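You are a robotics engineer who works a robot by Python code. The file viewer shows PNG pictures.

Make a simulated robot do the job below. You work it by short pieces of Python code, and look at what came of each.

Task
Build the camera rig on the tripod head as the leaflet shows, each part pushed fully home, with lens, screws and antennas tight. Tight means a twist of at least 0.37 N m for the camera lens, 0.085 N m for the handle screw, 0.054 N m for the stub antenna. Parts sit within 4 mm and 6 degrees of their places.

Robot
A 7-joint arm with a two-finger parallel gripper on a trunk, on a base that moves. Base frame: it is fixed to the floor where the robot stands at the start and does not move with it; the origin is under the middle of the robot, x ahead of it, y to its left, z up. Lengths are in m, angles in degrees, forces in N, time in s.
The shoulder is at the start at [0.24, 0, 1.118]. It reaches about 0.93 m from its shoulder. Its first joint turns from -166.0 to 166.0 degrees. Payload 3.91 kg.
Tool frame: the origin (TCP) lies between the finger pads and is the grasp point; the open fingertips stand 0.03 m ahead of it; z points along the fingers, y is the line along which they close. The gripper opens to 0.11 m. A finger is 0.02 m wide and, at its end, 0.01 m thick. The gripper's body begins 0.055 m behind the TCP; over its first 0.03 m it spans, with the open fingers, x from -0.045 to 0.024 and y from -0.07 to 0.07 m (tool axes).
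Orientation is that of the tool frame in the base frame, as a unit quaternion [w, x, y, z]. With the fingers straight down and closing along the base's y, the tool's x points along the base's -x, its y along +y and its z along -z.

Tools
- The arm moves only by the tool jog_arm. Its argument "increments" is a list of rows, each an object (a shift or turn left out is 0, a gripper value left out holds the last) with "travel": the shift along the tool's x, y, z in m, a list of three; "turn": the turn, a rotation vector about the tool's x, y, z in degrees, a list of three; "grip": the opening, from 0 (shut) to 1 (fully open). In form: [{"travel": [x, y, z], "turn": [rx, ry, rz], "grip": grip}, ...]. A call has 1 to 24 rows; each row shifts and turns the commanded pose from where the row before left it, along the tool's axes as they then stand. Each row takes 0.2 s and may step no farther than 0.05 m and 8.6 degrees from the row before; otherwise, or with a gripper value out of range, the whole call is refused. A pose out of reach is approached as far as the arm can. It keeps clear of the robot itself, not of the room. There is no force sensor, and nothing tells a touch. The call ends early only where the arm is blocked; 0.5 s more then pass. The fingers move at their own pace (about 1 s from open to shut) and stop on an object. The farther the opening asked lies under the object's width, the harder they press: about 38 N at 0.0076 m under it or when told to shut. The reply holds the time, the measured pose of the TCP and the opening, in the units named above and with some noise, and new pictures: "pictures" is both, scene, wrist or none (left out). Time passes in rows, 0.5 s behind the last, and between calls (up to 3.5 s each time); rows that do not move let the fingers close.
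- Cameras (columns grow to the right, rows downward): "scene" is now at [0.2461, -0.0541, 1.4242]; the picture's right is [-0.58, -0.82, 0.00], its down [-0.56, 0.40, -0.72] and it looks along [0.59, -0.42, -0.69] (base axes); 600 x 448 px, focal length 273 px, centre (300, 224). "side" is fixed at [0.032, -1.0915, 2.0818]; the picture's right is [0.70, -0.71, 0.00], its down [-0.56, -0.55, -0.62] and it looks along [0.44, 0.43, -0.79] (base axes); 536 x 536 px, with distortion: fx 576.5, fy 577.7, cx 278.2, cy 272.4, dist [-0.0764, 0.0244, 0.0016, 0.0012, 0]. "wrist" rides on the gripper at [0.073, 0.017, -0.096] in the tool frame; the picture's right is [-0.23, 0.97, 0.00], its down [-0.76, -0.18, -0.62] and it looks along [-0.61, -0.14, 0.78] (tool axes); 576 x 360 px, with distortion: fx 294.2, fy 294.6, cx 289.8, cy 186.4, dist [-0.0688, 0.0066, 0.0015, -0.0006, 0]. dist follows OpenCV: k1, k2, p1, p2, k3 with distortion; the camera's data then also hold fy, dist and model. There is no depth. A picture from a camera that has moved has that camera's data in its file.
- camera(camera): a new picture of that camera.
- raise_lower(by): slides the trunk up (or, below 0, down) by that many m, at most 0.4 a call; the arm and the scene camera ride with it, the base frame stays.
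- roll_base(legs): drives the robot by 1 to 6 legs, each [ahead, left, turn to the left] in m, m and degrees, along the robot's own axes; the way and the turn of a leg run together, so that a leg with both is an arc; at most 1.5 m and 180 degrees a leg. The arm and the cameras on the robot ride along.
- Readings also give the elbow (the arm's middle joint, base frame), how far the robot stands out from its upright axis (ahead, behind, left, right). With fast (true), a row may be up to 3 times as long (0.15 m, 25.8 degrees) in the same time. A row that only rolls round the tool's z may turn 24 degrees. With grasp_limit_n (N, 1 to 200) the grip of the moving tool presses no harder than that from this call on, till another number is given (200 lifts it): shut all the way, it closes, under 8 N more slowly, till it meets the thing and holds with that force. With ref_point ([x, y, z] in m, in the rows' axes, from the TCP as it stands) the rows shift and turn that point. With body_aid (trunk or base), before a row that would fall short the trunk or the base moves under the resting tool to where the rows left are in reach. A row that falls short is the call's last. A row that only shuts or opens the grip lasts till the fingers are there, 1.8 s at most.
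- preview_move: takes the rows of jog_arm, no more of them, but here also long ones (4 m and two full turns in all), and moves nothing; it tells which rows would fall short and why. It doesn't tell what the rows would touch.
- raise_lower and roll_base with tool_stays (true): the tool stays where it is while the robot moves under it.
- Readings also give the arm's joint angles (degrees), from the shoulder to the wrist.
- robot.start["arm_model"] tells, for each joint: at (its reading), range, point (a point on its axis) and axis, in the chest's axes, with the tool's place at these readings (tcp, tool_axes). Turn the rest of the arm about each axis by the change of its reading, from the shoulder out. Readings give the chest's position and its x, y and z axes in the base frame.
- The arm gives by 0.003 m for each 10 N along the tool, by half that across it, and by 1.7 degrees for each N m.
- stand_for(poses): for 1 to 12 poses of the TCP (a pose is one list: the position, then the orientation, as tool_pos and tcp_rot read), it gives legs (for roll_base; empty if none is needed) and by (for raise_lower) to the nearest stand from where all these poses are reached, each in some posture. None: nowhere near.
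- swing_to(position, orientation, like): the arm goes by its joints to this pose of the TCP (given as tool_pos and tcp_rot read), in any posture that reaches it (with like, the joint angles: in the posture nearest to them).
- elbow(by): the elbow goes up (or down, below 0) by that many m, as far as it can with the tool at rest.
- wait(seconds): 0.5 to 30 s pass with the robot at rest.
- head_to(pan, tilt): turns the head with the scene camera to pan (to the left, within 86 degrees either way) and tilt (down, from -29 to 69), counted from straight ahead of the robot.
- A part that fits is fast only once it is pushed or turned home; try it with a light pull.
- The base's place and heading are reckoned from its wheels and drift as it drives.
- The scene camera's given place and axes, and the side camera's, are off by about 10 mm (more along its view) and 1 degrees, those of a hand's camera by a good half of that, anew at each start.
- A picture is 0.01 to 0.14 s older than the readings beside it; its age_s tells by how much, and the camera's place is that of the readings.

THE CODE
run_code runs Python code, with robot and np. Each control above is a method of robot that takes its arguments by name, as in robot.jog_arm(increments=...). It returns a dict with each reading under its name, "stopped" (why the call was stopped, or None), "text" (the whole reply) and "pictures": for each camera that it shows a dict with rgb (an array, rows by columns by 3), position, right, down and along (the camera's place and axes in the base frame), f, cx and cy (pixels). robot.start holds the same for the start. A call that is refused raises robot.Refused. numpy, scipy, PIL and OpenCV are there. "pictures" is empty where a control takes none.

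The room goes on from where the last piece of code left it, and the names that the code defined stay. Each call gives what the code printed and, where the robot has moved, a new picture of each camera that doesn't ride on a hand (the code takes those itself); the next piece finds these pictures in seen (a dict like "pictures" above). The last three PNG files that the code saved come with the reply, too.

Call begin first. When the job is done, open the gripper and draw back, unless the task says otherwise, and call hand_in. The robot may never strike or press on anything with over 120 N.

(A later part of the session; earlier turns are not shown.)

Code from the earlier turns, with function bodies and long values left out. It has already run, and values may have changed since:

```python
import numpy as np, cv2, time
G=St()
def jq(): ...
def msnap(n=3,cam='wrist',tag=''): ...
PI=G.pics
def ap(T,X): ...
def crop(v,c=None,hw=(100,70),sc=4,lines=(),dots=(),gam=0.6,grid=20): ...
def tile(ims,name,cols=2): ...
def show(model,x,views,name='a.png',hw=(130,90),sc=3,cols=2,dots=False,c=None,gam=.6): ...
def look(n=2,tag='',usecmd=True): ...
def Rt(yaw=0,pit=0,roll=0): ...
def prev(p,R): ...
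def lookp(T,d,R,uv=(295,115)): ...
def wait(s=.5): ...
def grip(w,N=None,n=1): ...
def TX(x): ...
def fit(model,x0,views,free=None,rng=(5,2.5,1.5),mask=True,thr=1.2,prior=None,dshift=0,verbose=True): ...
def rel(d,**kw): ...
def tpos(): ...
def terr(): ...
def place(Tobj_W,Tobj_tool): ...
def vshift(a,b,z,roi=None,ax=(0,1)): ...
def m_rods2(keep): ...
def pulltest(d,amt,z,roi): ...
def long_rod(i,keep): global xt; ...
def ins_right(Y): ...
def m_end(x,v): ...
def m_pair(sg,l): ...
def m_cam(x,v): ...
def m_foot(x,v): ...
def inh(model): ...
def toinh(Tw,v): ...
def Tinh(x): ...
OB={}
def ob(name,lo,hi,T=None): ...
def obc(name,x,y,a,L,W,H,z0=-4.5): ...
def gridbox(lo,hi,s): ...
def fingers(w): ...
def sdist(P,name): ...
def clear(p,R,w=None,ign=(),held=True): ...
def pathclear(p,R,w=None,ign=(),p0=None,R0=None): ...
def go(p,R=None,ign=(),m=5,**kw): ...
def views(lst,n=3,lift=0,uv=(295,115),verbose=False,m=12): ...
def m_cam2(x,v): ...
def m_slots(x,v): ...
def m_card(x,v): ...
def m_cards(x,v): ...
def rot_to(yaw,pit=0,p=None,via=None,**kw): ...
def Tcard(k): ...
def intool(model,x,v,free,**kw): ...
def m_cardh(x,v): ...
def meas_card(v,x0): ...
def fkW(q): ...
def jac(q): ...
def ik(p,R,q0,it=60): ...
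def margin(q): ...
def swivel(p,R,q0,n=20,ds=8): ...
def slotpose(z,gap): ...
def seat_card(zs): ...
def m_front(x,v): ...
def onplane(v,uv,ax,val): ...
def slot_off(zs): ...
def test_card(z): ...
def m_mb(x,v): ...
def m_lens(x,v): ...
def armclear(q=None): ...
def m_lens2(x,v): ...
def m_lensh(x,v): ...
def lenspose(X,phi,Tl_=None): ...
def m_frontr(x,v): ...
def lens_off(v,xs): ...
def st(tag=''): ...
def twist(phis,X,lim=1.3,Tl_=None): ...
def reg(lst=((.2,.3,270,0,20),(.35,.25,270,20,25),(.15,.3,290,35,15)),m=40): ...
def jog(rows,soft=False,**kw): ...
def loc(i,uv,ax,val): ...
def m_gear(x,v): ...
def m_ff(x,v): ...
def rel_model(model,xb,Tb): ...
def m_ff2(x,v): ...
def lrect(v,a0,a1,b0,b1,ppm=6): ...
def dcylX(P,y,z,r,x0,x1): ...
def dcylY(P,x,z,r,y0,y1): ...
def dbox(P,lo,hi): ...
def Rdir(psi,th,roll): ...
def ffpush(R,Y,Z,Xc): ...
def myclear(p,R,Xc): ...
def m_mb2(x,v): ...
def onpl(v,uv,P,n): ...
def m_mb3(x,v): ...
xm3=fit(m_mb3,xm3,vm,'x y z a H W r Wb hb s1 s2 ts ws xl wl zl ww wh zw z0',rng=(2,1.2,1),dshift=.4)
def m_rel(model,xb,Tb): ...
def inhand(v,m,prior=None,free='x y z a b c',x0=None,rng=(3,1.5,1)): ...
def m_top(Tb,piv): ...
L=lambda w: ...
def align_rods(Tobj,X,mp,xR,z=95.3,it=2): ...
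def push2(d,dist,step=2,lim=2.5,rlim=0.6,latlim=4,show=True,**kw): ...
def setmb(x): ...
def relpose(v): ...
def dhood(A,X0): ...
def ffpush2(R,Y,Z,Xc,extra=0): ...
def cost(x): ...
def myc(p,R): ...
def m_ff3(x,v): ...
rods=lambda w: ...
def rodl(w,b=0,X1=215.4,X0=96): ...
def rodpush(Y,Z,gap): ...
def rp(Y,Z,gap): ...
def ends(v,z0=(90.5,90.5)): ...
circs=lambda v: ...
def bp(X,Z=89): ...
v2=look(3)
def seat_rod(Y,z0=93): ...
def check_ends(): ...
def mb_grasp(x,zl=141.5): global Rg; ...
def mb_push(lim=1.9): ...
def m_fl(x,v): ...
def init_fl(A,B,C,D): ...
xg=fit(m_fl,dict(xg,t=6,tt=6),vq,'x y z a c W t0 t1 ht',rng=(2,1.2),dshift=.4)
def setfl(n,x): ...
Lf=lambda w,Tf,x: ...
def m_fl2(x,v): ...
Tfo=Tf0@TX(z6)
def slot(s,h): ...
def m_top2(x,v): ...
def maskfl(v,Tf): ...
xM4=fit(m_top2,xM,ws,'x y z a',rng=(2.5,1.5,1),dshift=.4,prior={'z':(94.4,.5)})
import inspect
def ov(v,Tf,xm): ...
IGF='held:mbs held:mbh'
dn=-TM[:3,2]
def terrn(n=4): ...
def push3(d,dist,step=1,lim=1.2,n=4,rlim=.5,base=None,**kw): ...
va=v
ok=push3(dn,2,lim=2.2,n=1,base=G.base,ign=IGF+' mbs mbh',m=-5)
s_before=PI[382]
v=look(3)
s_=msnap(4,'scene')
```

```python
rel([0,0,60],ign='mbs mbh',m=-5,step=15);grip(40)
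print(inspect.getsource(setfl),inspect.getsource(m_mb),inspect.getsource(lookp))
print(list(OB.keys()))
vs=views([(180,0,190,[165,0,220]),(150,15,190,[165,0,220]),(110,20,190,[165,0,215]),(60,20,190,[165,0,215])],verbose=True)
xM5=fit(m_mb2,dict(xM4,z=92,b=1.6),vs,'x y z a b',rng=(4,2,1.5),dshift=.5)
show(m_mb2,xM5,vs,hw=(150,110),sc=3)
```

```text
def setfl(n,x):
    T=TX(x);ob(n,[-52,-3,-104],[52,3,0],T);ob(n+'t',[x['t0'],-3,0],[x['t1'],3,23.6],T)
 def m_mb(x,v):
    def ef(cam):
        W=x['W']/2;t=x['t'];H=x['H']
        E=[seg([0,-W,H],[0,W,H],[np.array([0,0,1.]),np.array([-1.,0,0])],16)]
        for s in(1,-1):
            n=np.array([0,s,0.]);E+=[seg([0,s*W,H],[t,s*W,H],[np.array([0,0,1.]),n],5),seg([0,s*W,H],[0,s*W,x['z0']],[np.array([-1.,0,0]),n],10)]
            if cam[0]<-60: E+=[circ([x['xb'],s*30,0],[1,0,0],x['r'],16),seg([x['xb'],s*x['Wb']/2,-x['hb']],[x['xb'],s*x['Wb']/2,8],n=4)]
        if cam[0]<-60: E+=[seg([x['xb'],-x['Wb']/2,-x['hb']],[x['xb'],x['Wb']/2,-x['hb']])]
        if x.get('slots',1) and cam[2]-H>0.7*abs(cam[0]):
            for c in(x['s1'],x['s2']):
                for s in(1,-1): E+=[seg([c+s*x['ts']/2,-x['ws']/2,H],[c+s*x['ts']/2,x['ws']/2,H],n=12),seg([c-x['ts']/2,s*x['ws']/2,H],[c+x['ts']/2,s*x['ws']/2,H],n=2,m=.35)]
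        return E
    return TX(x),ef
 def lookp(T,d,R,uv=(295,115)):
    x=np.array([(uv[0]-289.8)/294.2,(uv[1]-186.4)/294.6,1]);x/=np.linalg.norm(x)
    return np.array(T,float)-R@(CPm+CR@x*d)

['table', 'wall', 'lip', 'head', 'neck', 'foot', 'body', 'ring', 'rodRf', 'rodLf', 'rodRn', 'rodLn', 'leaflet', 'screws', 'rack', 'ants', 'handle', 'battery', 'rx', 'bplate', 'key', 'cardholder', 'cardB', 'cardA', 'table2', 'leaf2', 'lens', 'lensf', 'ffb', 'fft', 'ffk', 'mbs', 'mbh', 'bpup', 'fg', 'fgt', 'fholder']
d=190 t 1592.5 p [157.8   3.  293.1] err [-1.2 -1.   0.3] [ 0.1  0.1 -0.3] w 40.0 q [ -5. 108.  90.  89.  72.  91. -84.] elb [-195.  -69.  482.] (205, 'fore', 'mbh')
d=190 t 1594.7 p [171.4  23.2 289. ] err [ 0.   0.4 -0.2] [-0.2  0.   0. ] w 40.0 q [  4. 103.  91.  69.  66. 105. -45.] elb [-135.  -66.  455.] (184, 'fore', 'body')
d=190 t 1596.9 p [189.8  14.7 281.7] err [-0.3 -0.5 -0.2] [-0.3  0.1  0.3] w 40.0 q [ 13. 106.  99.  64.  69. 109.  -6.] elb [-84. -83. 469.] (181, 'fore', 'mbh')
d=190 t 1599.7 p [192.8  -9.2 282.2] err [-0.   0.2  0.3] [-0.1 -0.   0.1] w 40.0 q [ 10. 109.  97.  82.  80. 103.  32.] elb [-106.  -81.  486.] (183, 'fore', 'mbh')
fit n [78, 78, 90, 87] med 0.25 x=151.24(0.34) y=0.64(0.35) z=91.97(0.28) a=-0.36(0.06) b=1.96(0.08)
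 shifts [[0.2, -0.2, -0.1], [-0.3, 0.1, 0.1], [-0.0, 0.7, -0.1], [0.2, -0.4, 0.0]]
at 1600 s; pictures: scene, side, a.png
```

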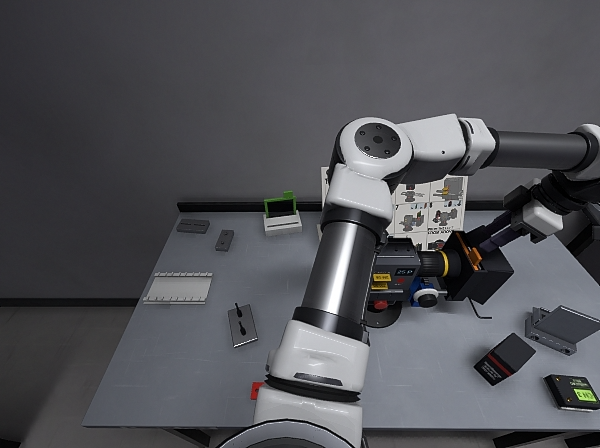

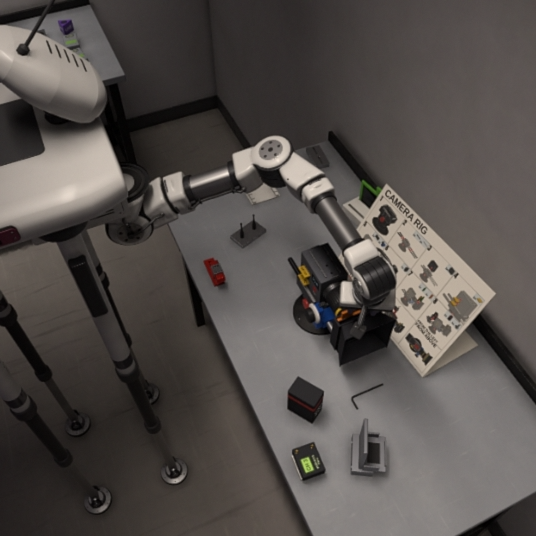

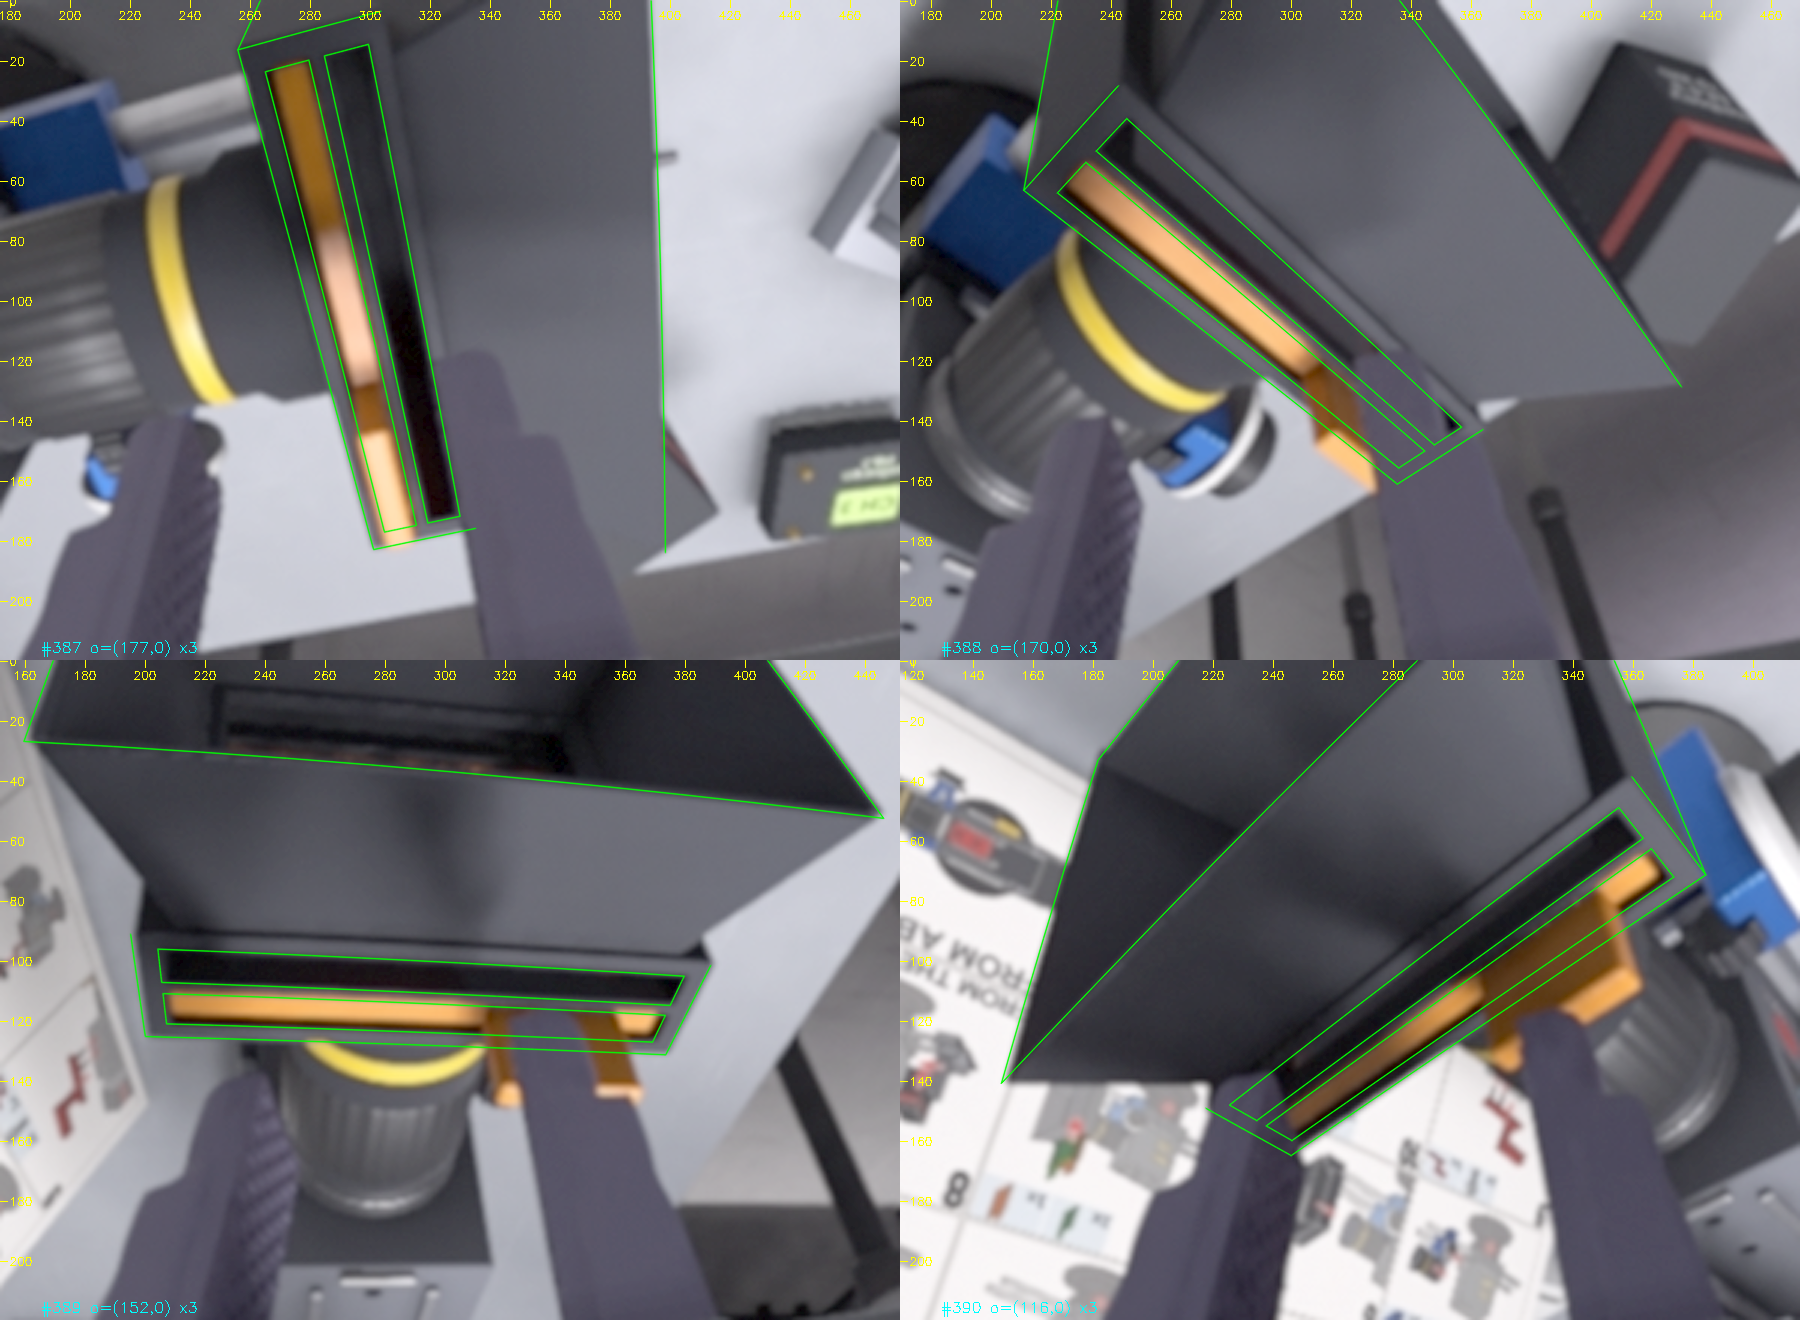

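```python
TM=TX(xM5);setmb(xM5)
go([165,-10,330],Rt(100,5));go([165,-27,330],Rt(180));grip(20)
p,R=place(slot(xm3['s1'],-104),Tfo);print(p)
go(p+TM[:3,2]*30,R);go(p,R,ign='mbs mbh',step=8,m=-5);wait();st()
grip(0,N=40,n=3);st();pF=p.copy();RF=R.copy()
sa=msnap(4,'scene');va=look(3,usecmd=False)
go(p+TM[:3,2]*4,R,ign='mbs mbh',step=2,m=-5,free=False);wait();st()
sb=msnap(4,'scene');vb=look(3,usecmd=False)
tile([crop(s,(465,270),(55,50),8) for s in(sa,sb)]+[crop(s,(290,85),(55,50),8) for s in(va,vb)],'w.png')
```

```text
[163.6921 -26.5685 249.3545]
 t 1608.3 p [164.4 -27.2 249.1] err [ 0.7 -0.6 -0.2] [ 0.3 -0.  -0.1] w 20.1 q [ -4. 106.  93.  95.  75.  88. -89.] elb [-188.  -64.  470.] (165, 'fore', 'mbh')
 t 1609.4 p [164.5 -27.2 249.1] err [ 0.8 -0.5 -0.2] [ 0.3 -0.  -0.1] w 5.2 q [ -4. 106.  93.  95.  75.  88. -89.] elb [-188.  -64.  470.] (165, 'fore', 'mbh')
 t 1610.9 p [164.7 -27.  252.7] err [ 0.8 -0.4 -0.7] [ 0.3 -0.  -0.1] w 5.2 q [ -4. 106.  92.  95.  74.  88. -89.] elb [-188.  -65.  472.] (168, 'fore', 'mbh')
at 1611 s; pictures: scene, side, w.png
```

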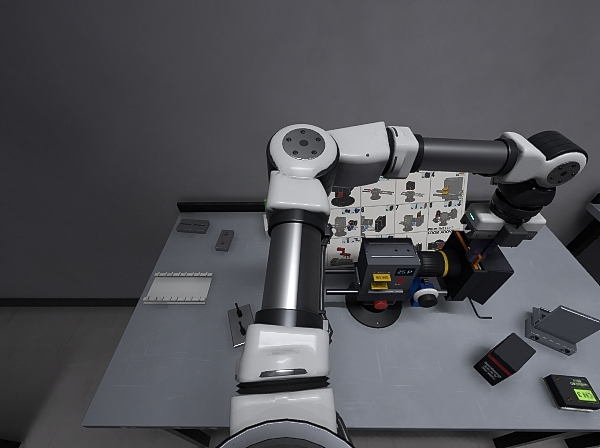

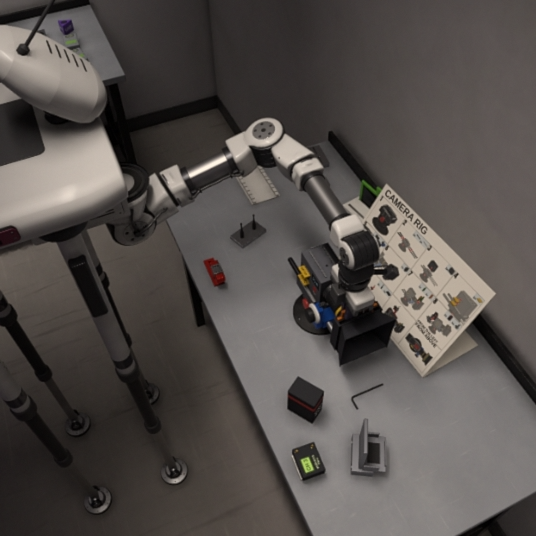

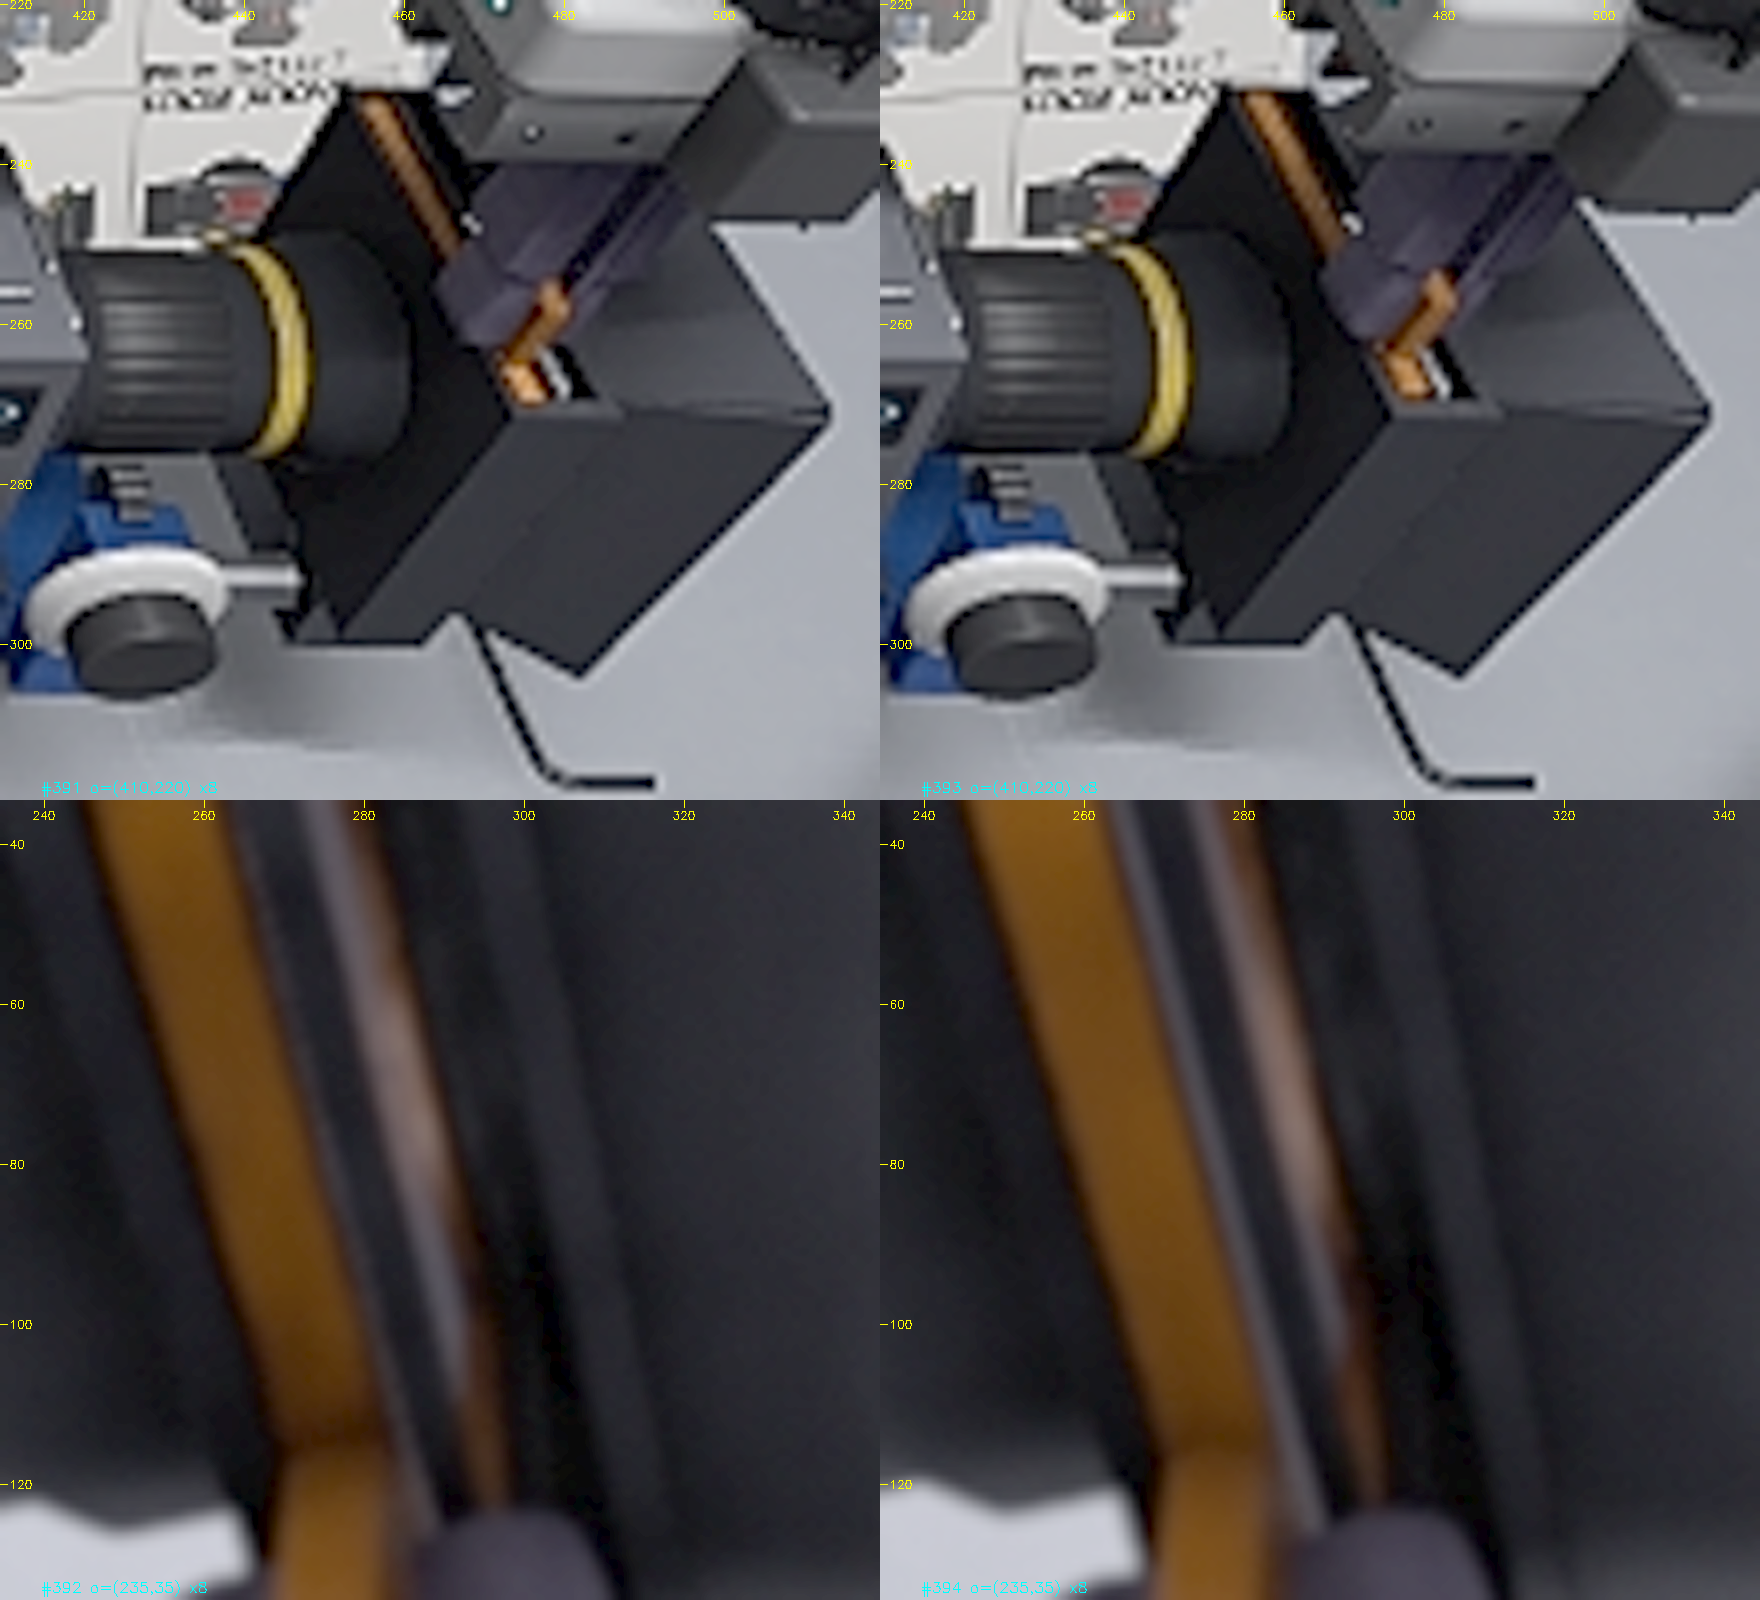

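```python
dn=-TM[:3,2];IGM='mbs mbh'
ok=push2(dn,12,step=1.5,lim=4.3,rlim=1.2,ign=IGM,m=-8);wait(.5)
s0=msnap(4,'scene');v0=look(3,usecmd=False);pa=tpos()[0]
go(pF,RF,ign=IGM,step=2,m=-8,free=False);wait();st()
sa=msnap(4,'scene');va=look(3,usecmd=False)
go(pF-dn*4,RF,ign=IGM,step=2,m=-8,free=False);wait();st()
sb=msnap(4,'scene');vb=look(3,usecmd=False)
tile([crop(s,(475,265),(38,45),8) for s in(s0,sa,sb)]+[crop(s,(290,85),(38,45),8) for s in(v0,va,vb)],'w.png',3)
```

```text
s 1.5 at [163.8 -27.2 250.6] lag -1.2 lat [ 0.1 -0.6 -0. ] drot [-0.1  0.   0.1] w 5.2
s 3.0 at [163.6 -27.5 249.1] lag -1.3 lat [-0.1 -1.   0. ] drot [-0.2  0.   0.1] w 5.2
s 4.5 at [164.3 -27.8 248.8] lag 0.0 lat [ 0.6 -1.2 -0. ] drot [-0.  -0.1  0.1] w 5.2
s 6.0 at [164.2 -27.8 248.8] lag 1.5 lat [ 0.6 -1.3 -0. ] drot [ 0.  -0.   0.1] w 5.2
s 7.5 at [164.3 -27.8 248.7] lag 2.9 lat [ 0.6 -1.2 -0. ] drot [ 0.2 -0.  -0. ] w 5.2
s 9.0 at [163.5 -28.3 248.1] lag 3.7 lat [-0.2 -1.7  0. ] drot [ 0.2 -0.2 -0. ] w 5.2
s 10.5 at [163.7 -28.3 248. ] lag 5.1 lat [ 0.  -1.7 -0. ] drot [ 0.2 -0.1 -0. ] w 5.2
 t 1615.6 p [164.2 -26.4 248. ] err [ 0.5  0.2 -1.4] [ 0.1 -0.2 -0.1] w 5.2 q [ -4. 106.  93.  95.  75.  88. -89.] elb [-189.  -64.  470.] (165, 'fore', 'mbh')
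 t 1616.8 p [164.7 -26.8 251.9] err [ 0.9 -0.3 -1.5] [ 0.1 -0.1 -0.1] w 5.2 q [ -4. 106.  92.  95.  74.  88. -89.] elb [-190.  -66.  472.] (169, 'fore', 'mbh')
at 1617 s; pictures: scene, side, w.png
```

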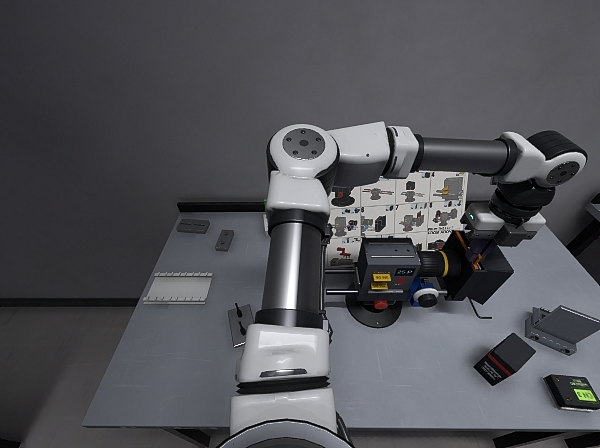

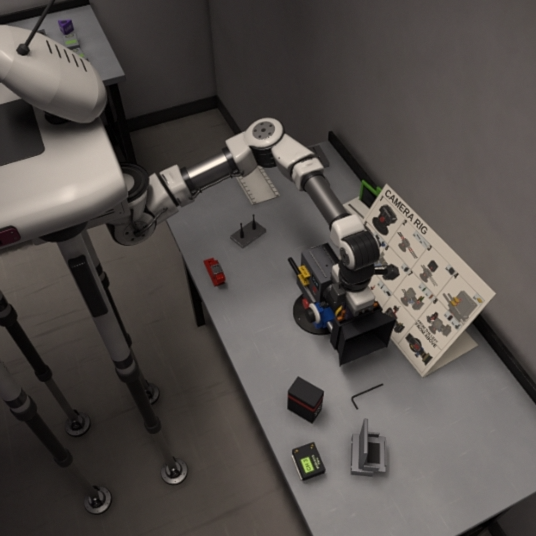

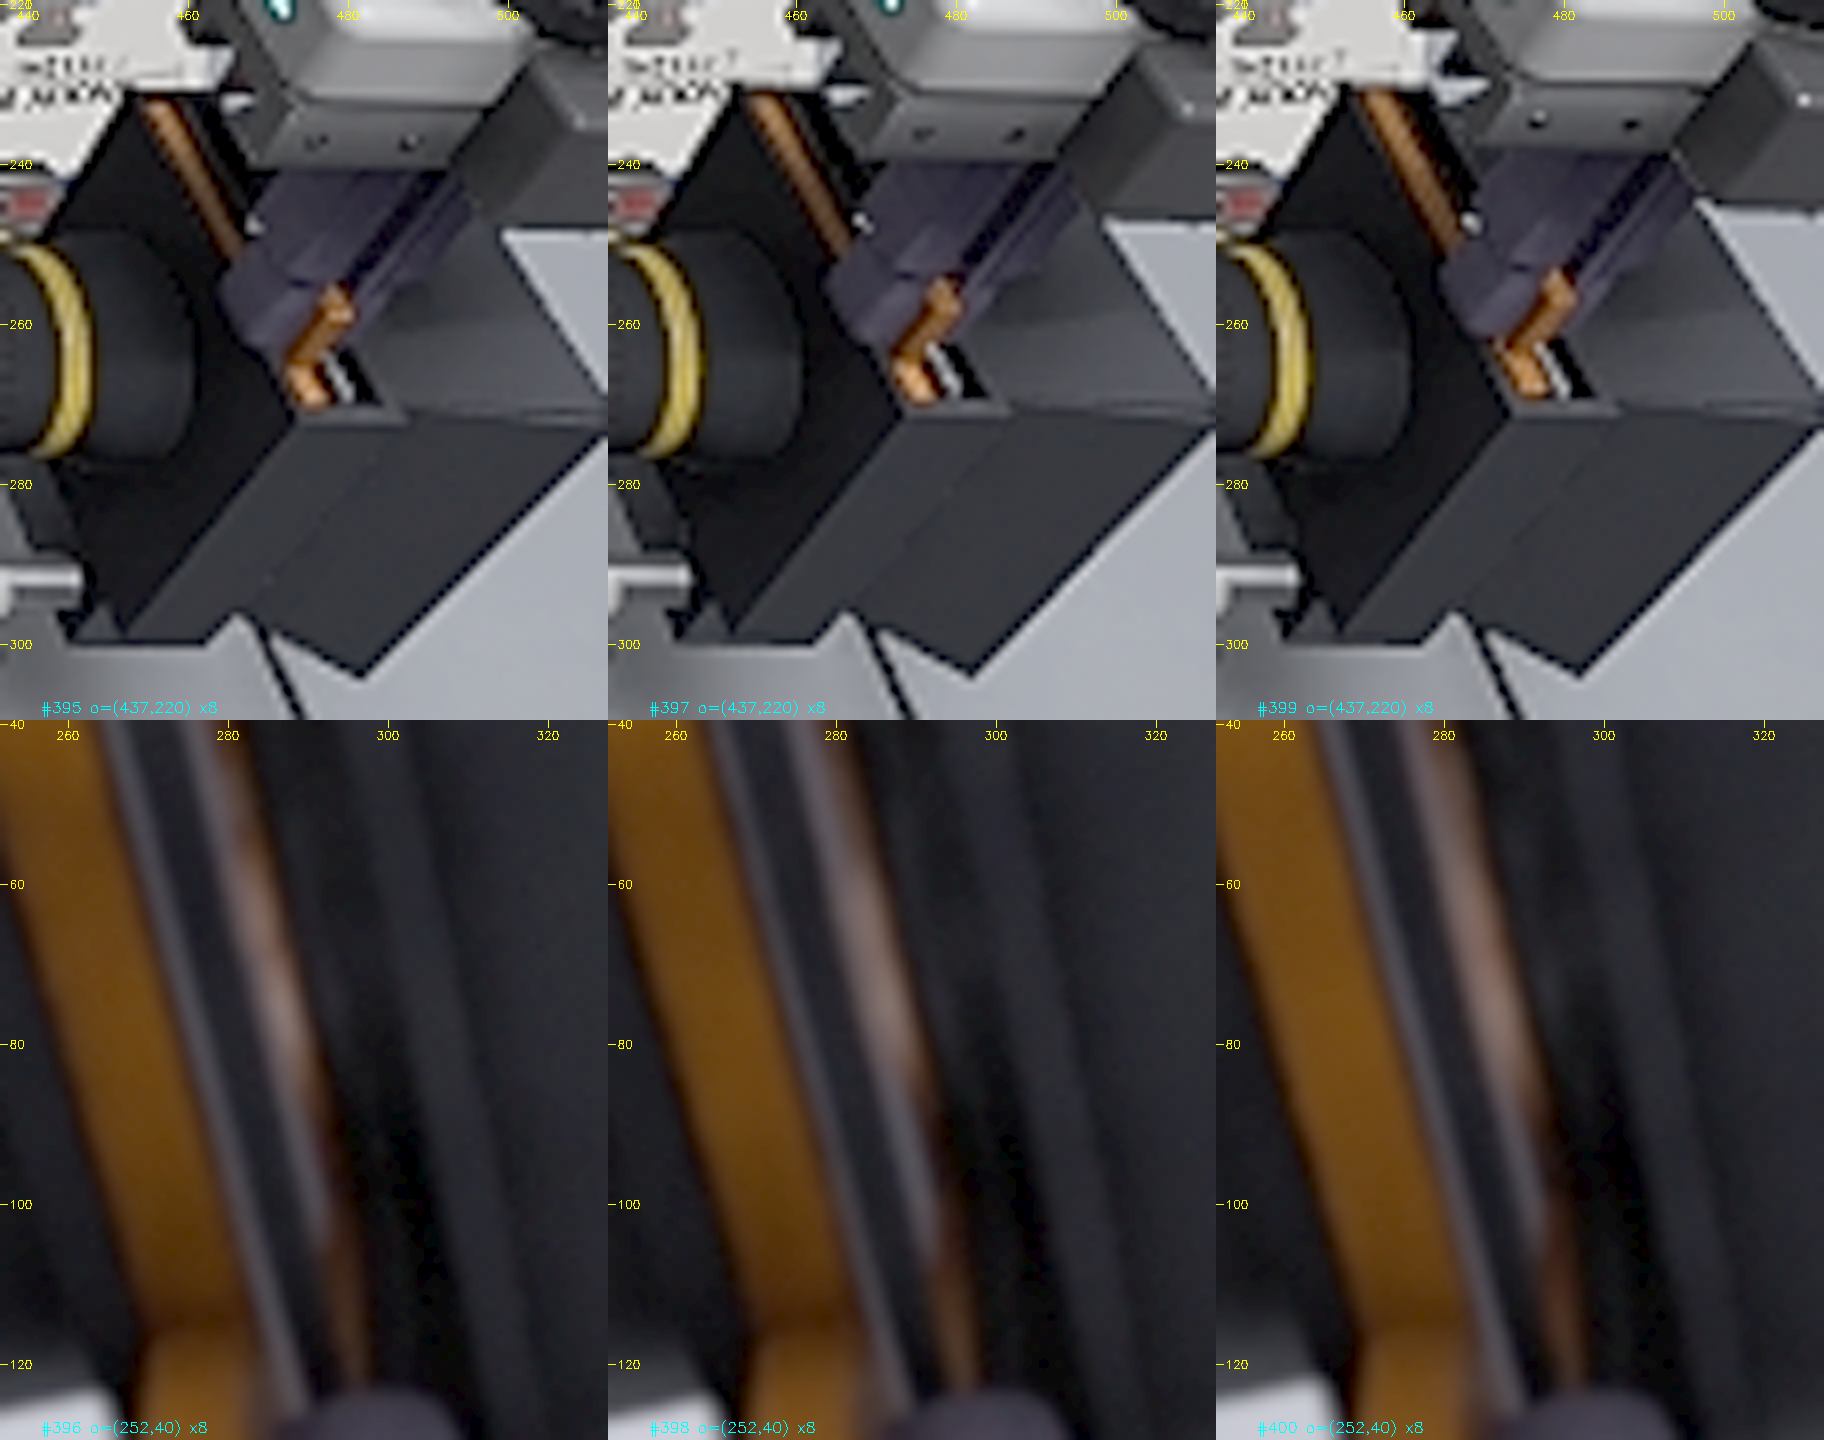

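```python
go(pF,RF,ign=IGM,step=2,m=-8,free=False)
ok=push2(dn,12,step=1.5,lim=7.3,rlim=1.5,ign=IGM,m=-12);wait(1)
s0=msnap(4,'scene')
go(pF,RF,ign=IGM,step=2,m=-12,free=False);wait();st()
sa=msnap(4,'scene')
go(pF-dn*6,RF,ign=IGM,step=2,m=-8,free=False);wait();st()
sb=msnap(4,'scene')
tile([crop(s,(475,265),(38,45),8) for s in(s0,sa,sb)],'w.png',3)
```

```text
s 1.5 at [163.8 -26.8 249. ] lag 1.1 lat [ 0.1 -0.3 -0. ] drot [ 0.1 -0.   0. ] w 5.2
s 3.0 at [164.1 -26.8 248.3] lag 2.0 lat [ 0.5 -0.3 -0. ] drot [ 0.1  0.1 -0.1] w 5.2
s 4.5 at [163.2 -27.7 248.7] lag 3.8 lat [-0.5 -1.2  0. ] drot [ 0.3 -0.2 -0.1] w 5.2
s 6.0 at [163.4 -28.  248.5] lag 5.1 lat [-0.3 -1.4  0. ] drot [ 0.3 -0.1 -0.1] w 5.2
s 7.5 at [163.5 -27.8 248.5] lag 6.6 lat [-0.1 -1.2  0. ] drot [ 0.3 -0.1  0. ] w 5.2
s 9.0 at [163.4 -27.5 248. ] lag 7.6 lat [-0.2 -1.   0. ] drot [ 0.5 -0.1 -0. ] w 5.2
 t 1622.8 p [164.7 -27.3 249.2] err [ 1.  -0.7 -0.2] [ 0.2 -0.1 -0.1] w 5.2 q [ -4. 106.  93.  95.  75.  88. -89.] elb [-189.  -64.  471.] (166, 'fore', 'mbh')
 t 1624.2 p [164.5 -26.7 257.2] err [ 0.6 -0.2  1.8] [ 0.1 -0.1 -0.1] w 5.2 q [ -4. 106.  92.  94.  74.  88. -89.] elb [-189.  -65.  472.] (170, 'fore', 'mbh')
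at 1624 s; pictures: scene, side, w.png
```

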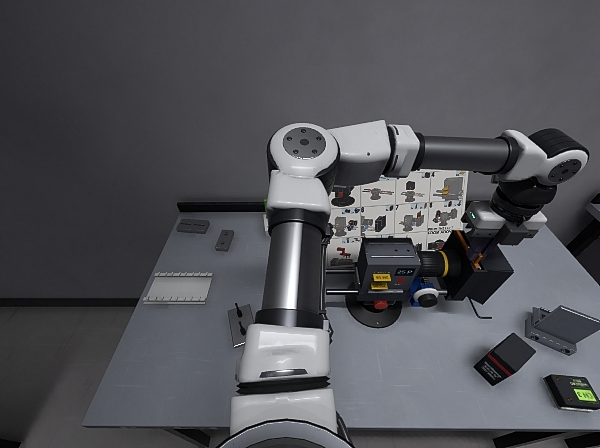

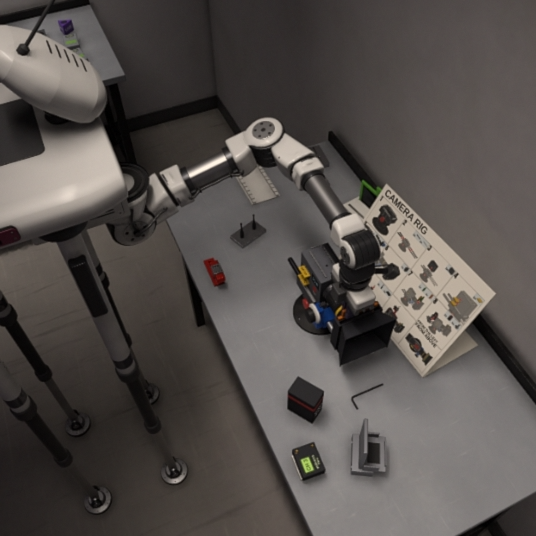

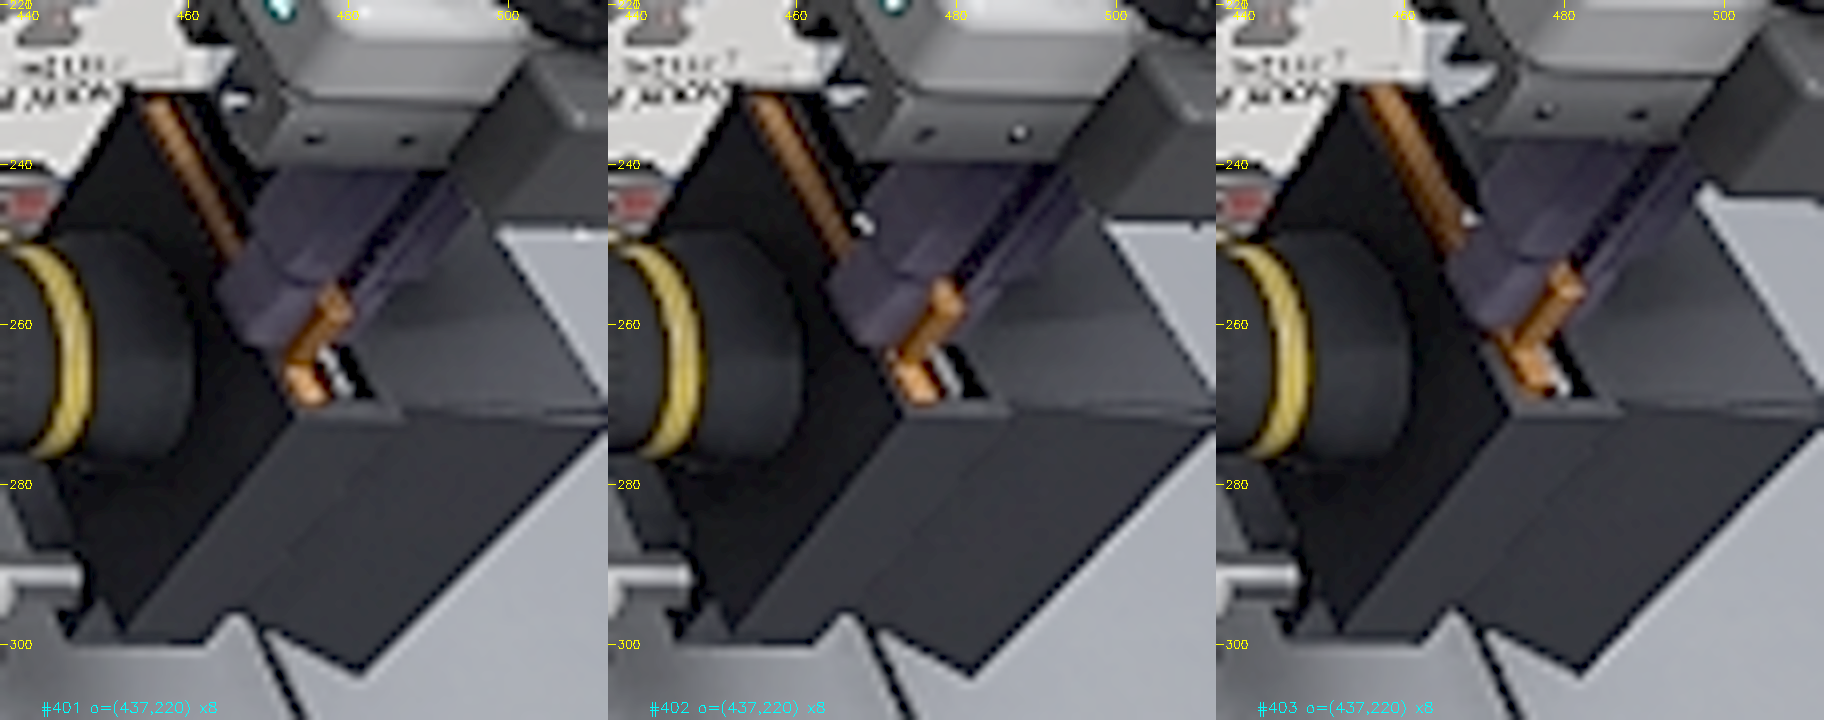

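```python
go(pF,RF,ign=IGM,step=2,m=-8,free=False)
ok=push2(dn,8,step=1.5,lim=3.5,rlim=1.5,ign=IGM,m=-12);wait(.5)
go(pF+dn*1.5,RF,ign=IGM,step=2,m=-12,free=False);grip(18);wait()
go(pF-dn*50,RF,ign=IGM,step=10,m=-12);grip(50)
Tfo_W=slot(xm3['s1'],-104);ob('fot',[-42.6,-3,0],[-12.9,3,23.6],Tfo_W)
G.held=None
go([120,0,360],Rt(150));go([-100,100,360],Rt(60));go([-200,220,300],Rt(10))
st();print(OB['fholder'],OB['leaflet'])
Tg=TX(xg);tabg=ap(Tg,[28,0,10]);print(tabg)
vs=views([(10,10,170,tabg),(45,20,175,tabg),(-25,20,175,tabg),(10,35,170,tabg)],verbose=True)
xg2=fit(m_fl,xg,vs,'x y z a',rng=(4,2,1.5),dshift=.5)
show(m_fl,xg2,vs,hw=(150,110),sc=3)
```

```text
s 1.5 at [163.6 -26.5 248.8] lag 1.0 lat [-0.  0.  0.] drot [ 0.  0. -0.] w 5.2
s 3.0 at [164.  -26.8 248.6] lag 2.2 lat [ 0.3 -0.2 -0. ] drot [0.  0.1 0. ] w 5.2
s 4.5 at [163.8 -26.5 248.6] lag 3.7 lat [ 0.1  0.1 -0. ] drot [0.1 0.  0. ] w 5.2
 t 1638.5 p [-200.1  219.8  298.9] err [-0.1 -0.2 -0.8] [-0.2 -0.2 -0.4] w 50.3 q [-33.  99.  83.  64.  84. 101. 138.] elb [-361.  -96.  433.] (104, 'fore', 'wall')
(array([[   0.9848,    0.1735,    0.    ,  207.7182],
       [  -0.1735,    0.9848,   -0.0007, -311.2581],
       [  -0.0001,    0.0007,    1.    , -104.8711],
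       [   0.    ,    0.    ,    0.    ,    1.    ]]), array([ -64.,  -17., -108.]), array([ 64.,  60., -82.])) (array([[   0.9948,    0.1015,    0.0108,  131.3315],
       [   0.06  ,   -0.4955,   -0.8665,  355.9768],
       [  -0.0826,    0.8626,   -0.499 , -102.2341],
       [   0.    ,    0.    ,    0.    ,    1.    ]]), array([10., -5.,  0.]), array([445., 305., 120.]))
[-239.0872  318.9014  113.5769]
d=242 t 1640.3 p [-227.2  273.3  228.9] err [ 2.1 -0.6  1.4] [-0.  -0.1 -0.1] w 50.3 q [-33.  94.  87.  62.  94.  87. 141.] elb [-365.  -93.  400.] (87, 'fore', 'wall')
no room 45 20 [(np.float64(-7.8), 'fing', 'leaflet'), (np.float64(15.3), 'palm', 'leaflet'), (np.float64(54.8), 'wcam', 'leaflet')]
-25 20 [-240.588   299.3589  169.8415] would fall short: row 2 (row 2: joint 7 at its end (1 is at the shoulder); short by 0.012 m and 6.0 degrees; another posture of the arm reaches the la
d=250 t 1642.2 p [-220.4  222.1  201.6] err [ 0.9 -1.7  0.4] [-0.1  0.1 -0. ] w 50.3 q [-50.  93.  93.  99. 119.  70. 114.] elb [-449. -153.  389.] (129, 'fore', 'leaflet')
fit n [120, 128] med 0.27 x=-267.05(0.42) y=314.90(0.41) z=103.87(0.46) a=9.71(0.23)
 shifts [[-0.2, -0.1, -0.2], [0.2, 0.1, 0.2]]
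at 1642 s; pictures: scene, side, a.png
```

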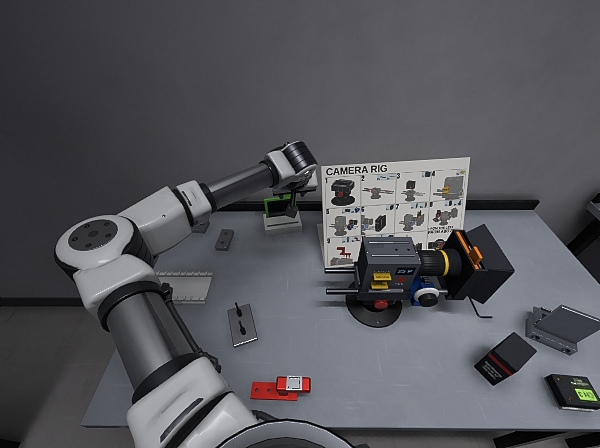

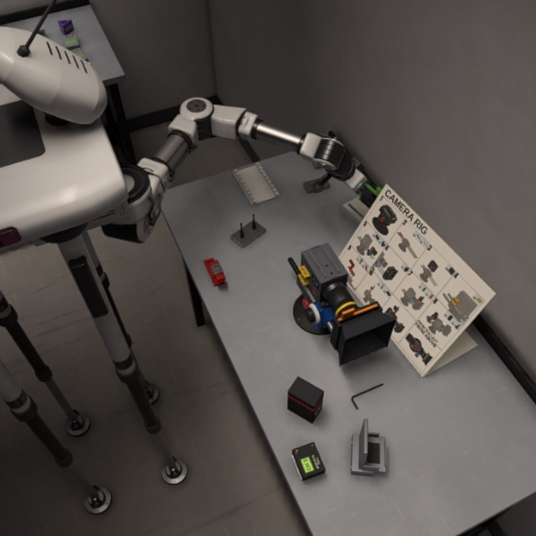

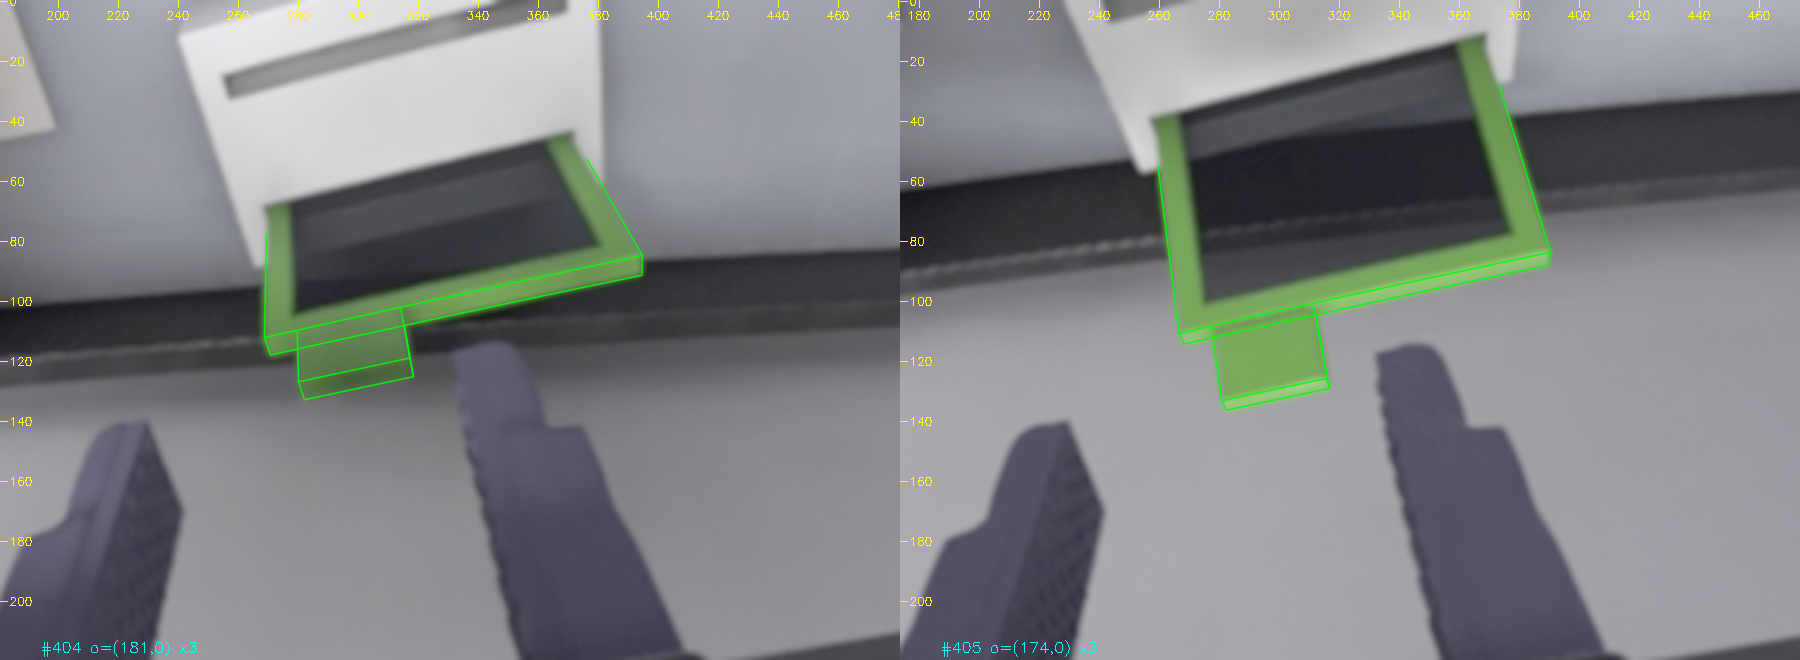

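```python
xg3={k:(xg[k]+xg2[k])/2 for k in xg};Tg=TX(xg3);setfl('fg',xg3)
Rg=Rt(xg3['a']);pg=ap(Tg,[28,0,33.3]);print(pg,Rg.round(2))
grip(42)
print(clear(pg,Rg),clear(pg+[0,0,40],Rg),clear(pg+[0,0,110],Rg))
print(prev(pg+[0,0,40],Rg)[:200]);
q=ik(pg,Rg,jq());print(q)
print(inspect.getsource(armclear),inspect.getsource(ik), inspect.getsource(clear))
print(G.held_saved.shape if hasattr(G.held_saved,'shape') else G.held_saved)
```

```text
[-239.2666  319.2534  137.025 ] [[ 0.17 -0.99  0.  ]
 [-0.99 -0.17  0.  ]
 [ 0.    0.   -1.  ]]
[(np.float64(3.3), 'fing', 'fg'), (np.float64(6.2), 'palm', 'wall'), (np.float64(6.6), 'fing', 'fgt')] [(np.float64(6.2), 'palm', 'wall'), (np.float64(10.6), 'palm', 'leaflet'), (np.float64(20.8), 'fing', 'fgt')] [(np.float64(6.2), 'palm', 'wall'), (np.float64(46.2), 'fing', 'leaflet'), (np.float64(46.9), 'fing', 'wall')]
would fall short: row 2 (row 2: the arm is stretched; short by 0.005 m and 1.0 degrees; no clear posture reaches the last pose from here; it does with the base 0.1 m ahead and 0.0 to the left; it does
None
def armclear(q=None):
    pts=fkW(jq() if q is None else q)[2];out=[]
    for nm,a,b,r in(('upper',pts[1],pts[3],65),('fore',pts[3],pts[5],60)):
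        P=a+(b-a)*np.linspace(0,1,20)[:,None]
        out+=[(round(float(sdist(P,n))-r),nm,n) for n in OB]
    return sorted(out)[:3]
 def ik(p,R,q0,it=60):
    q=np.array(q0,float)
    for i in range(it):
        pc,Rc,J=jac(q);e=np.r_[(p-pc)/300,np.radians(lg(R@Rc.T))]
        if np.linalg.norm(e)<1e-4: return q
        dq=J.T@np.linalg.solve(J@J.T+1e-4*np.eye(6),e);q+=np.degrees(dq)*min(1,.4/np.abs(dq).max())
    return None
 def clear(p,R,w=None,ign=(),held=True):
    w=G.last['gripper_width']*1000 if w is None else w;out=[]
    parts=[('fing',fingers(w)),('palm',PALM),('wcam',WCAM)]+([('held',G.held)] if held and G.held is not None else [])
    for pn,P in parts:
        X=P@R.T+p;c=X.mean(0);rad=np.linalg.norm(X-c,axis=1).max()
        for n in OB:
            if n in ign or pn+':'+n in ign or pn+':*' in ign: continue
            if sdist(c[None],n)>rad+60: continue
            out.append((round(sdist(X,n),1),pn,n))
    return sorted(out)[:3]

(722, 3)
at 1643 s; pictures: scene, side
```

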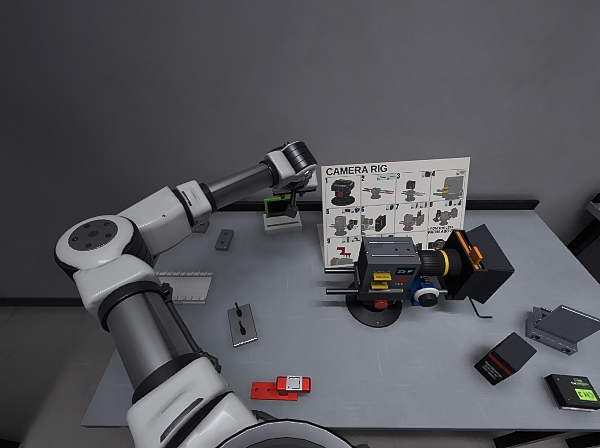

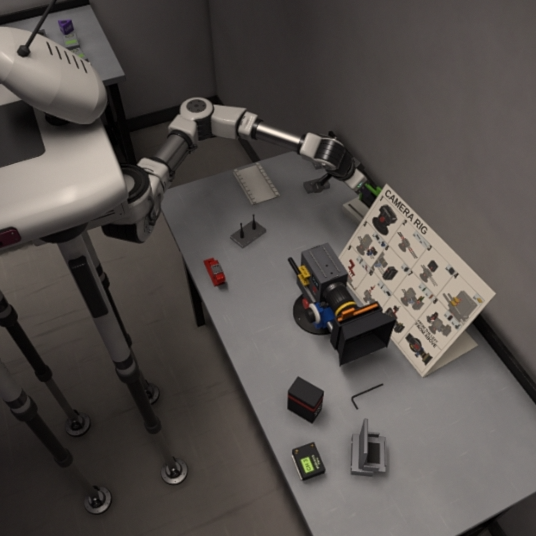

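```python
Rg=Rt(xg3['a'],15);pg=ap(Tg,[28,0,14])-Rg[:,2]*21.3;print(pg,Rg.round(2))
print(clear(pg,Rg),clear(pg+[0,0,40],Rg),clear(pg+[0,0,110],Rg))
print(prev(pg+[0,0,40],Rg)[:100]);
q=ik(pg,Rg,jq());print(q,armclear(q))
q=ik(pg+[0,0,60],Rg,jq());print(q,armclear(q))
go(pg+[0,0,45],Rg);wait();st();v1=look(3)
go(pg+[0,0,22],Rg,step=10,m=3);wait();st();v2=look(3)
xg4=fit(m_fl,xg3,[v1,v2],'x y z a',rng=(4,2,1.5),dshift=.5,prior={'z':(103.8,.5)})
show(m_fl,xg4,[v1,v2],hw=(150,110),sc=3)
```

```text
[-238.3318  313.8279  138.2992] [[ 0.16 -0.99 -0.04]
 [-0.95 -0.17  0.26]
 [-0.26  0.   -0.97]]
[(np.float64(4.1), 'fing', 'fg'), (np.float64(5.2), 'palm', 'leaflet'), (np.float64(6.6), 'fing', 'fgt')] [(np.float64(7.1), 'palm', 'leaflet'), (np.float64(21.0), 'fing', 'fgt'), (np.float64(30.5), 'palm', 'wall')] [(np.float64(30.5), 'palm', 'wall'), (np.float64(45.3), 'fing', 'leaflet'), (np.float64(48.4), 'palm', 'leaflet')]
every row is in reach
[-29.0259  88.7236  93.8814  53.0307  97.2898  73.7332 144.8035] [(49, 'fore', 'leaflet'), (63, 'fore', 'wall'), (156, 'fore', 'fgt')]
[-29.1396  93.3665  91.7741  53.1832  94.683   78.1519 145.478 ] [(63, 'fore', 'wall'), (97, 'fore', 'leaflet'), (215, 'fore', 'fgt')]
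Traceback (most recent call last):
  File "code203", line 7, in <module>
    go(pg+[0,0,45],Rg);wait();st();v1=look(3)
    ~~^^^^^^^^^^^^^^^^
  File "code51", line 54, in go
    if c[0]<m: raise Stop('too near %s going to %s'%(c,p.round(1)))
               ^^^^^^^^^^^^^^^^^^^^^^^^^^^^^^^^^^^^^^^^^^^^^^^^^^^^
Stop: too near (np.float64(4.7), 'palm', 'leaflet', 0.5) going to [-238.3  313.8  183.3]
at 1643 s; pictures: scene, side
```

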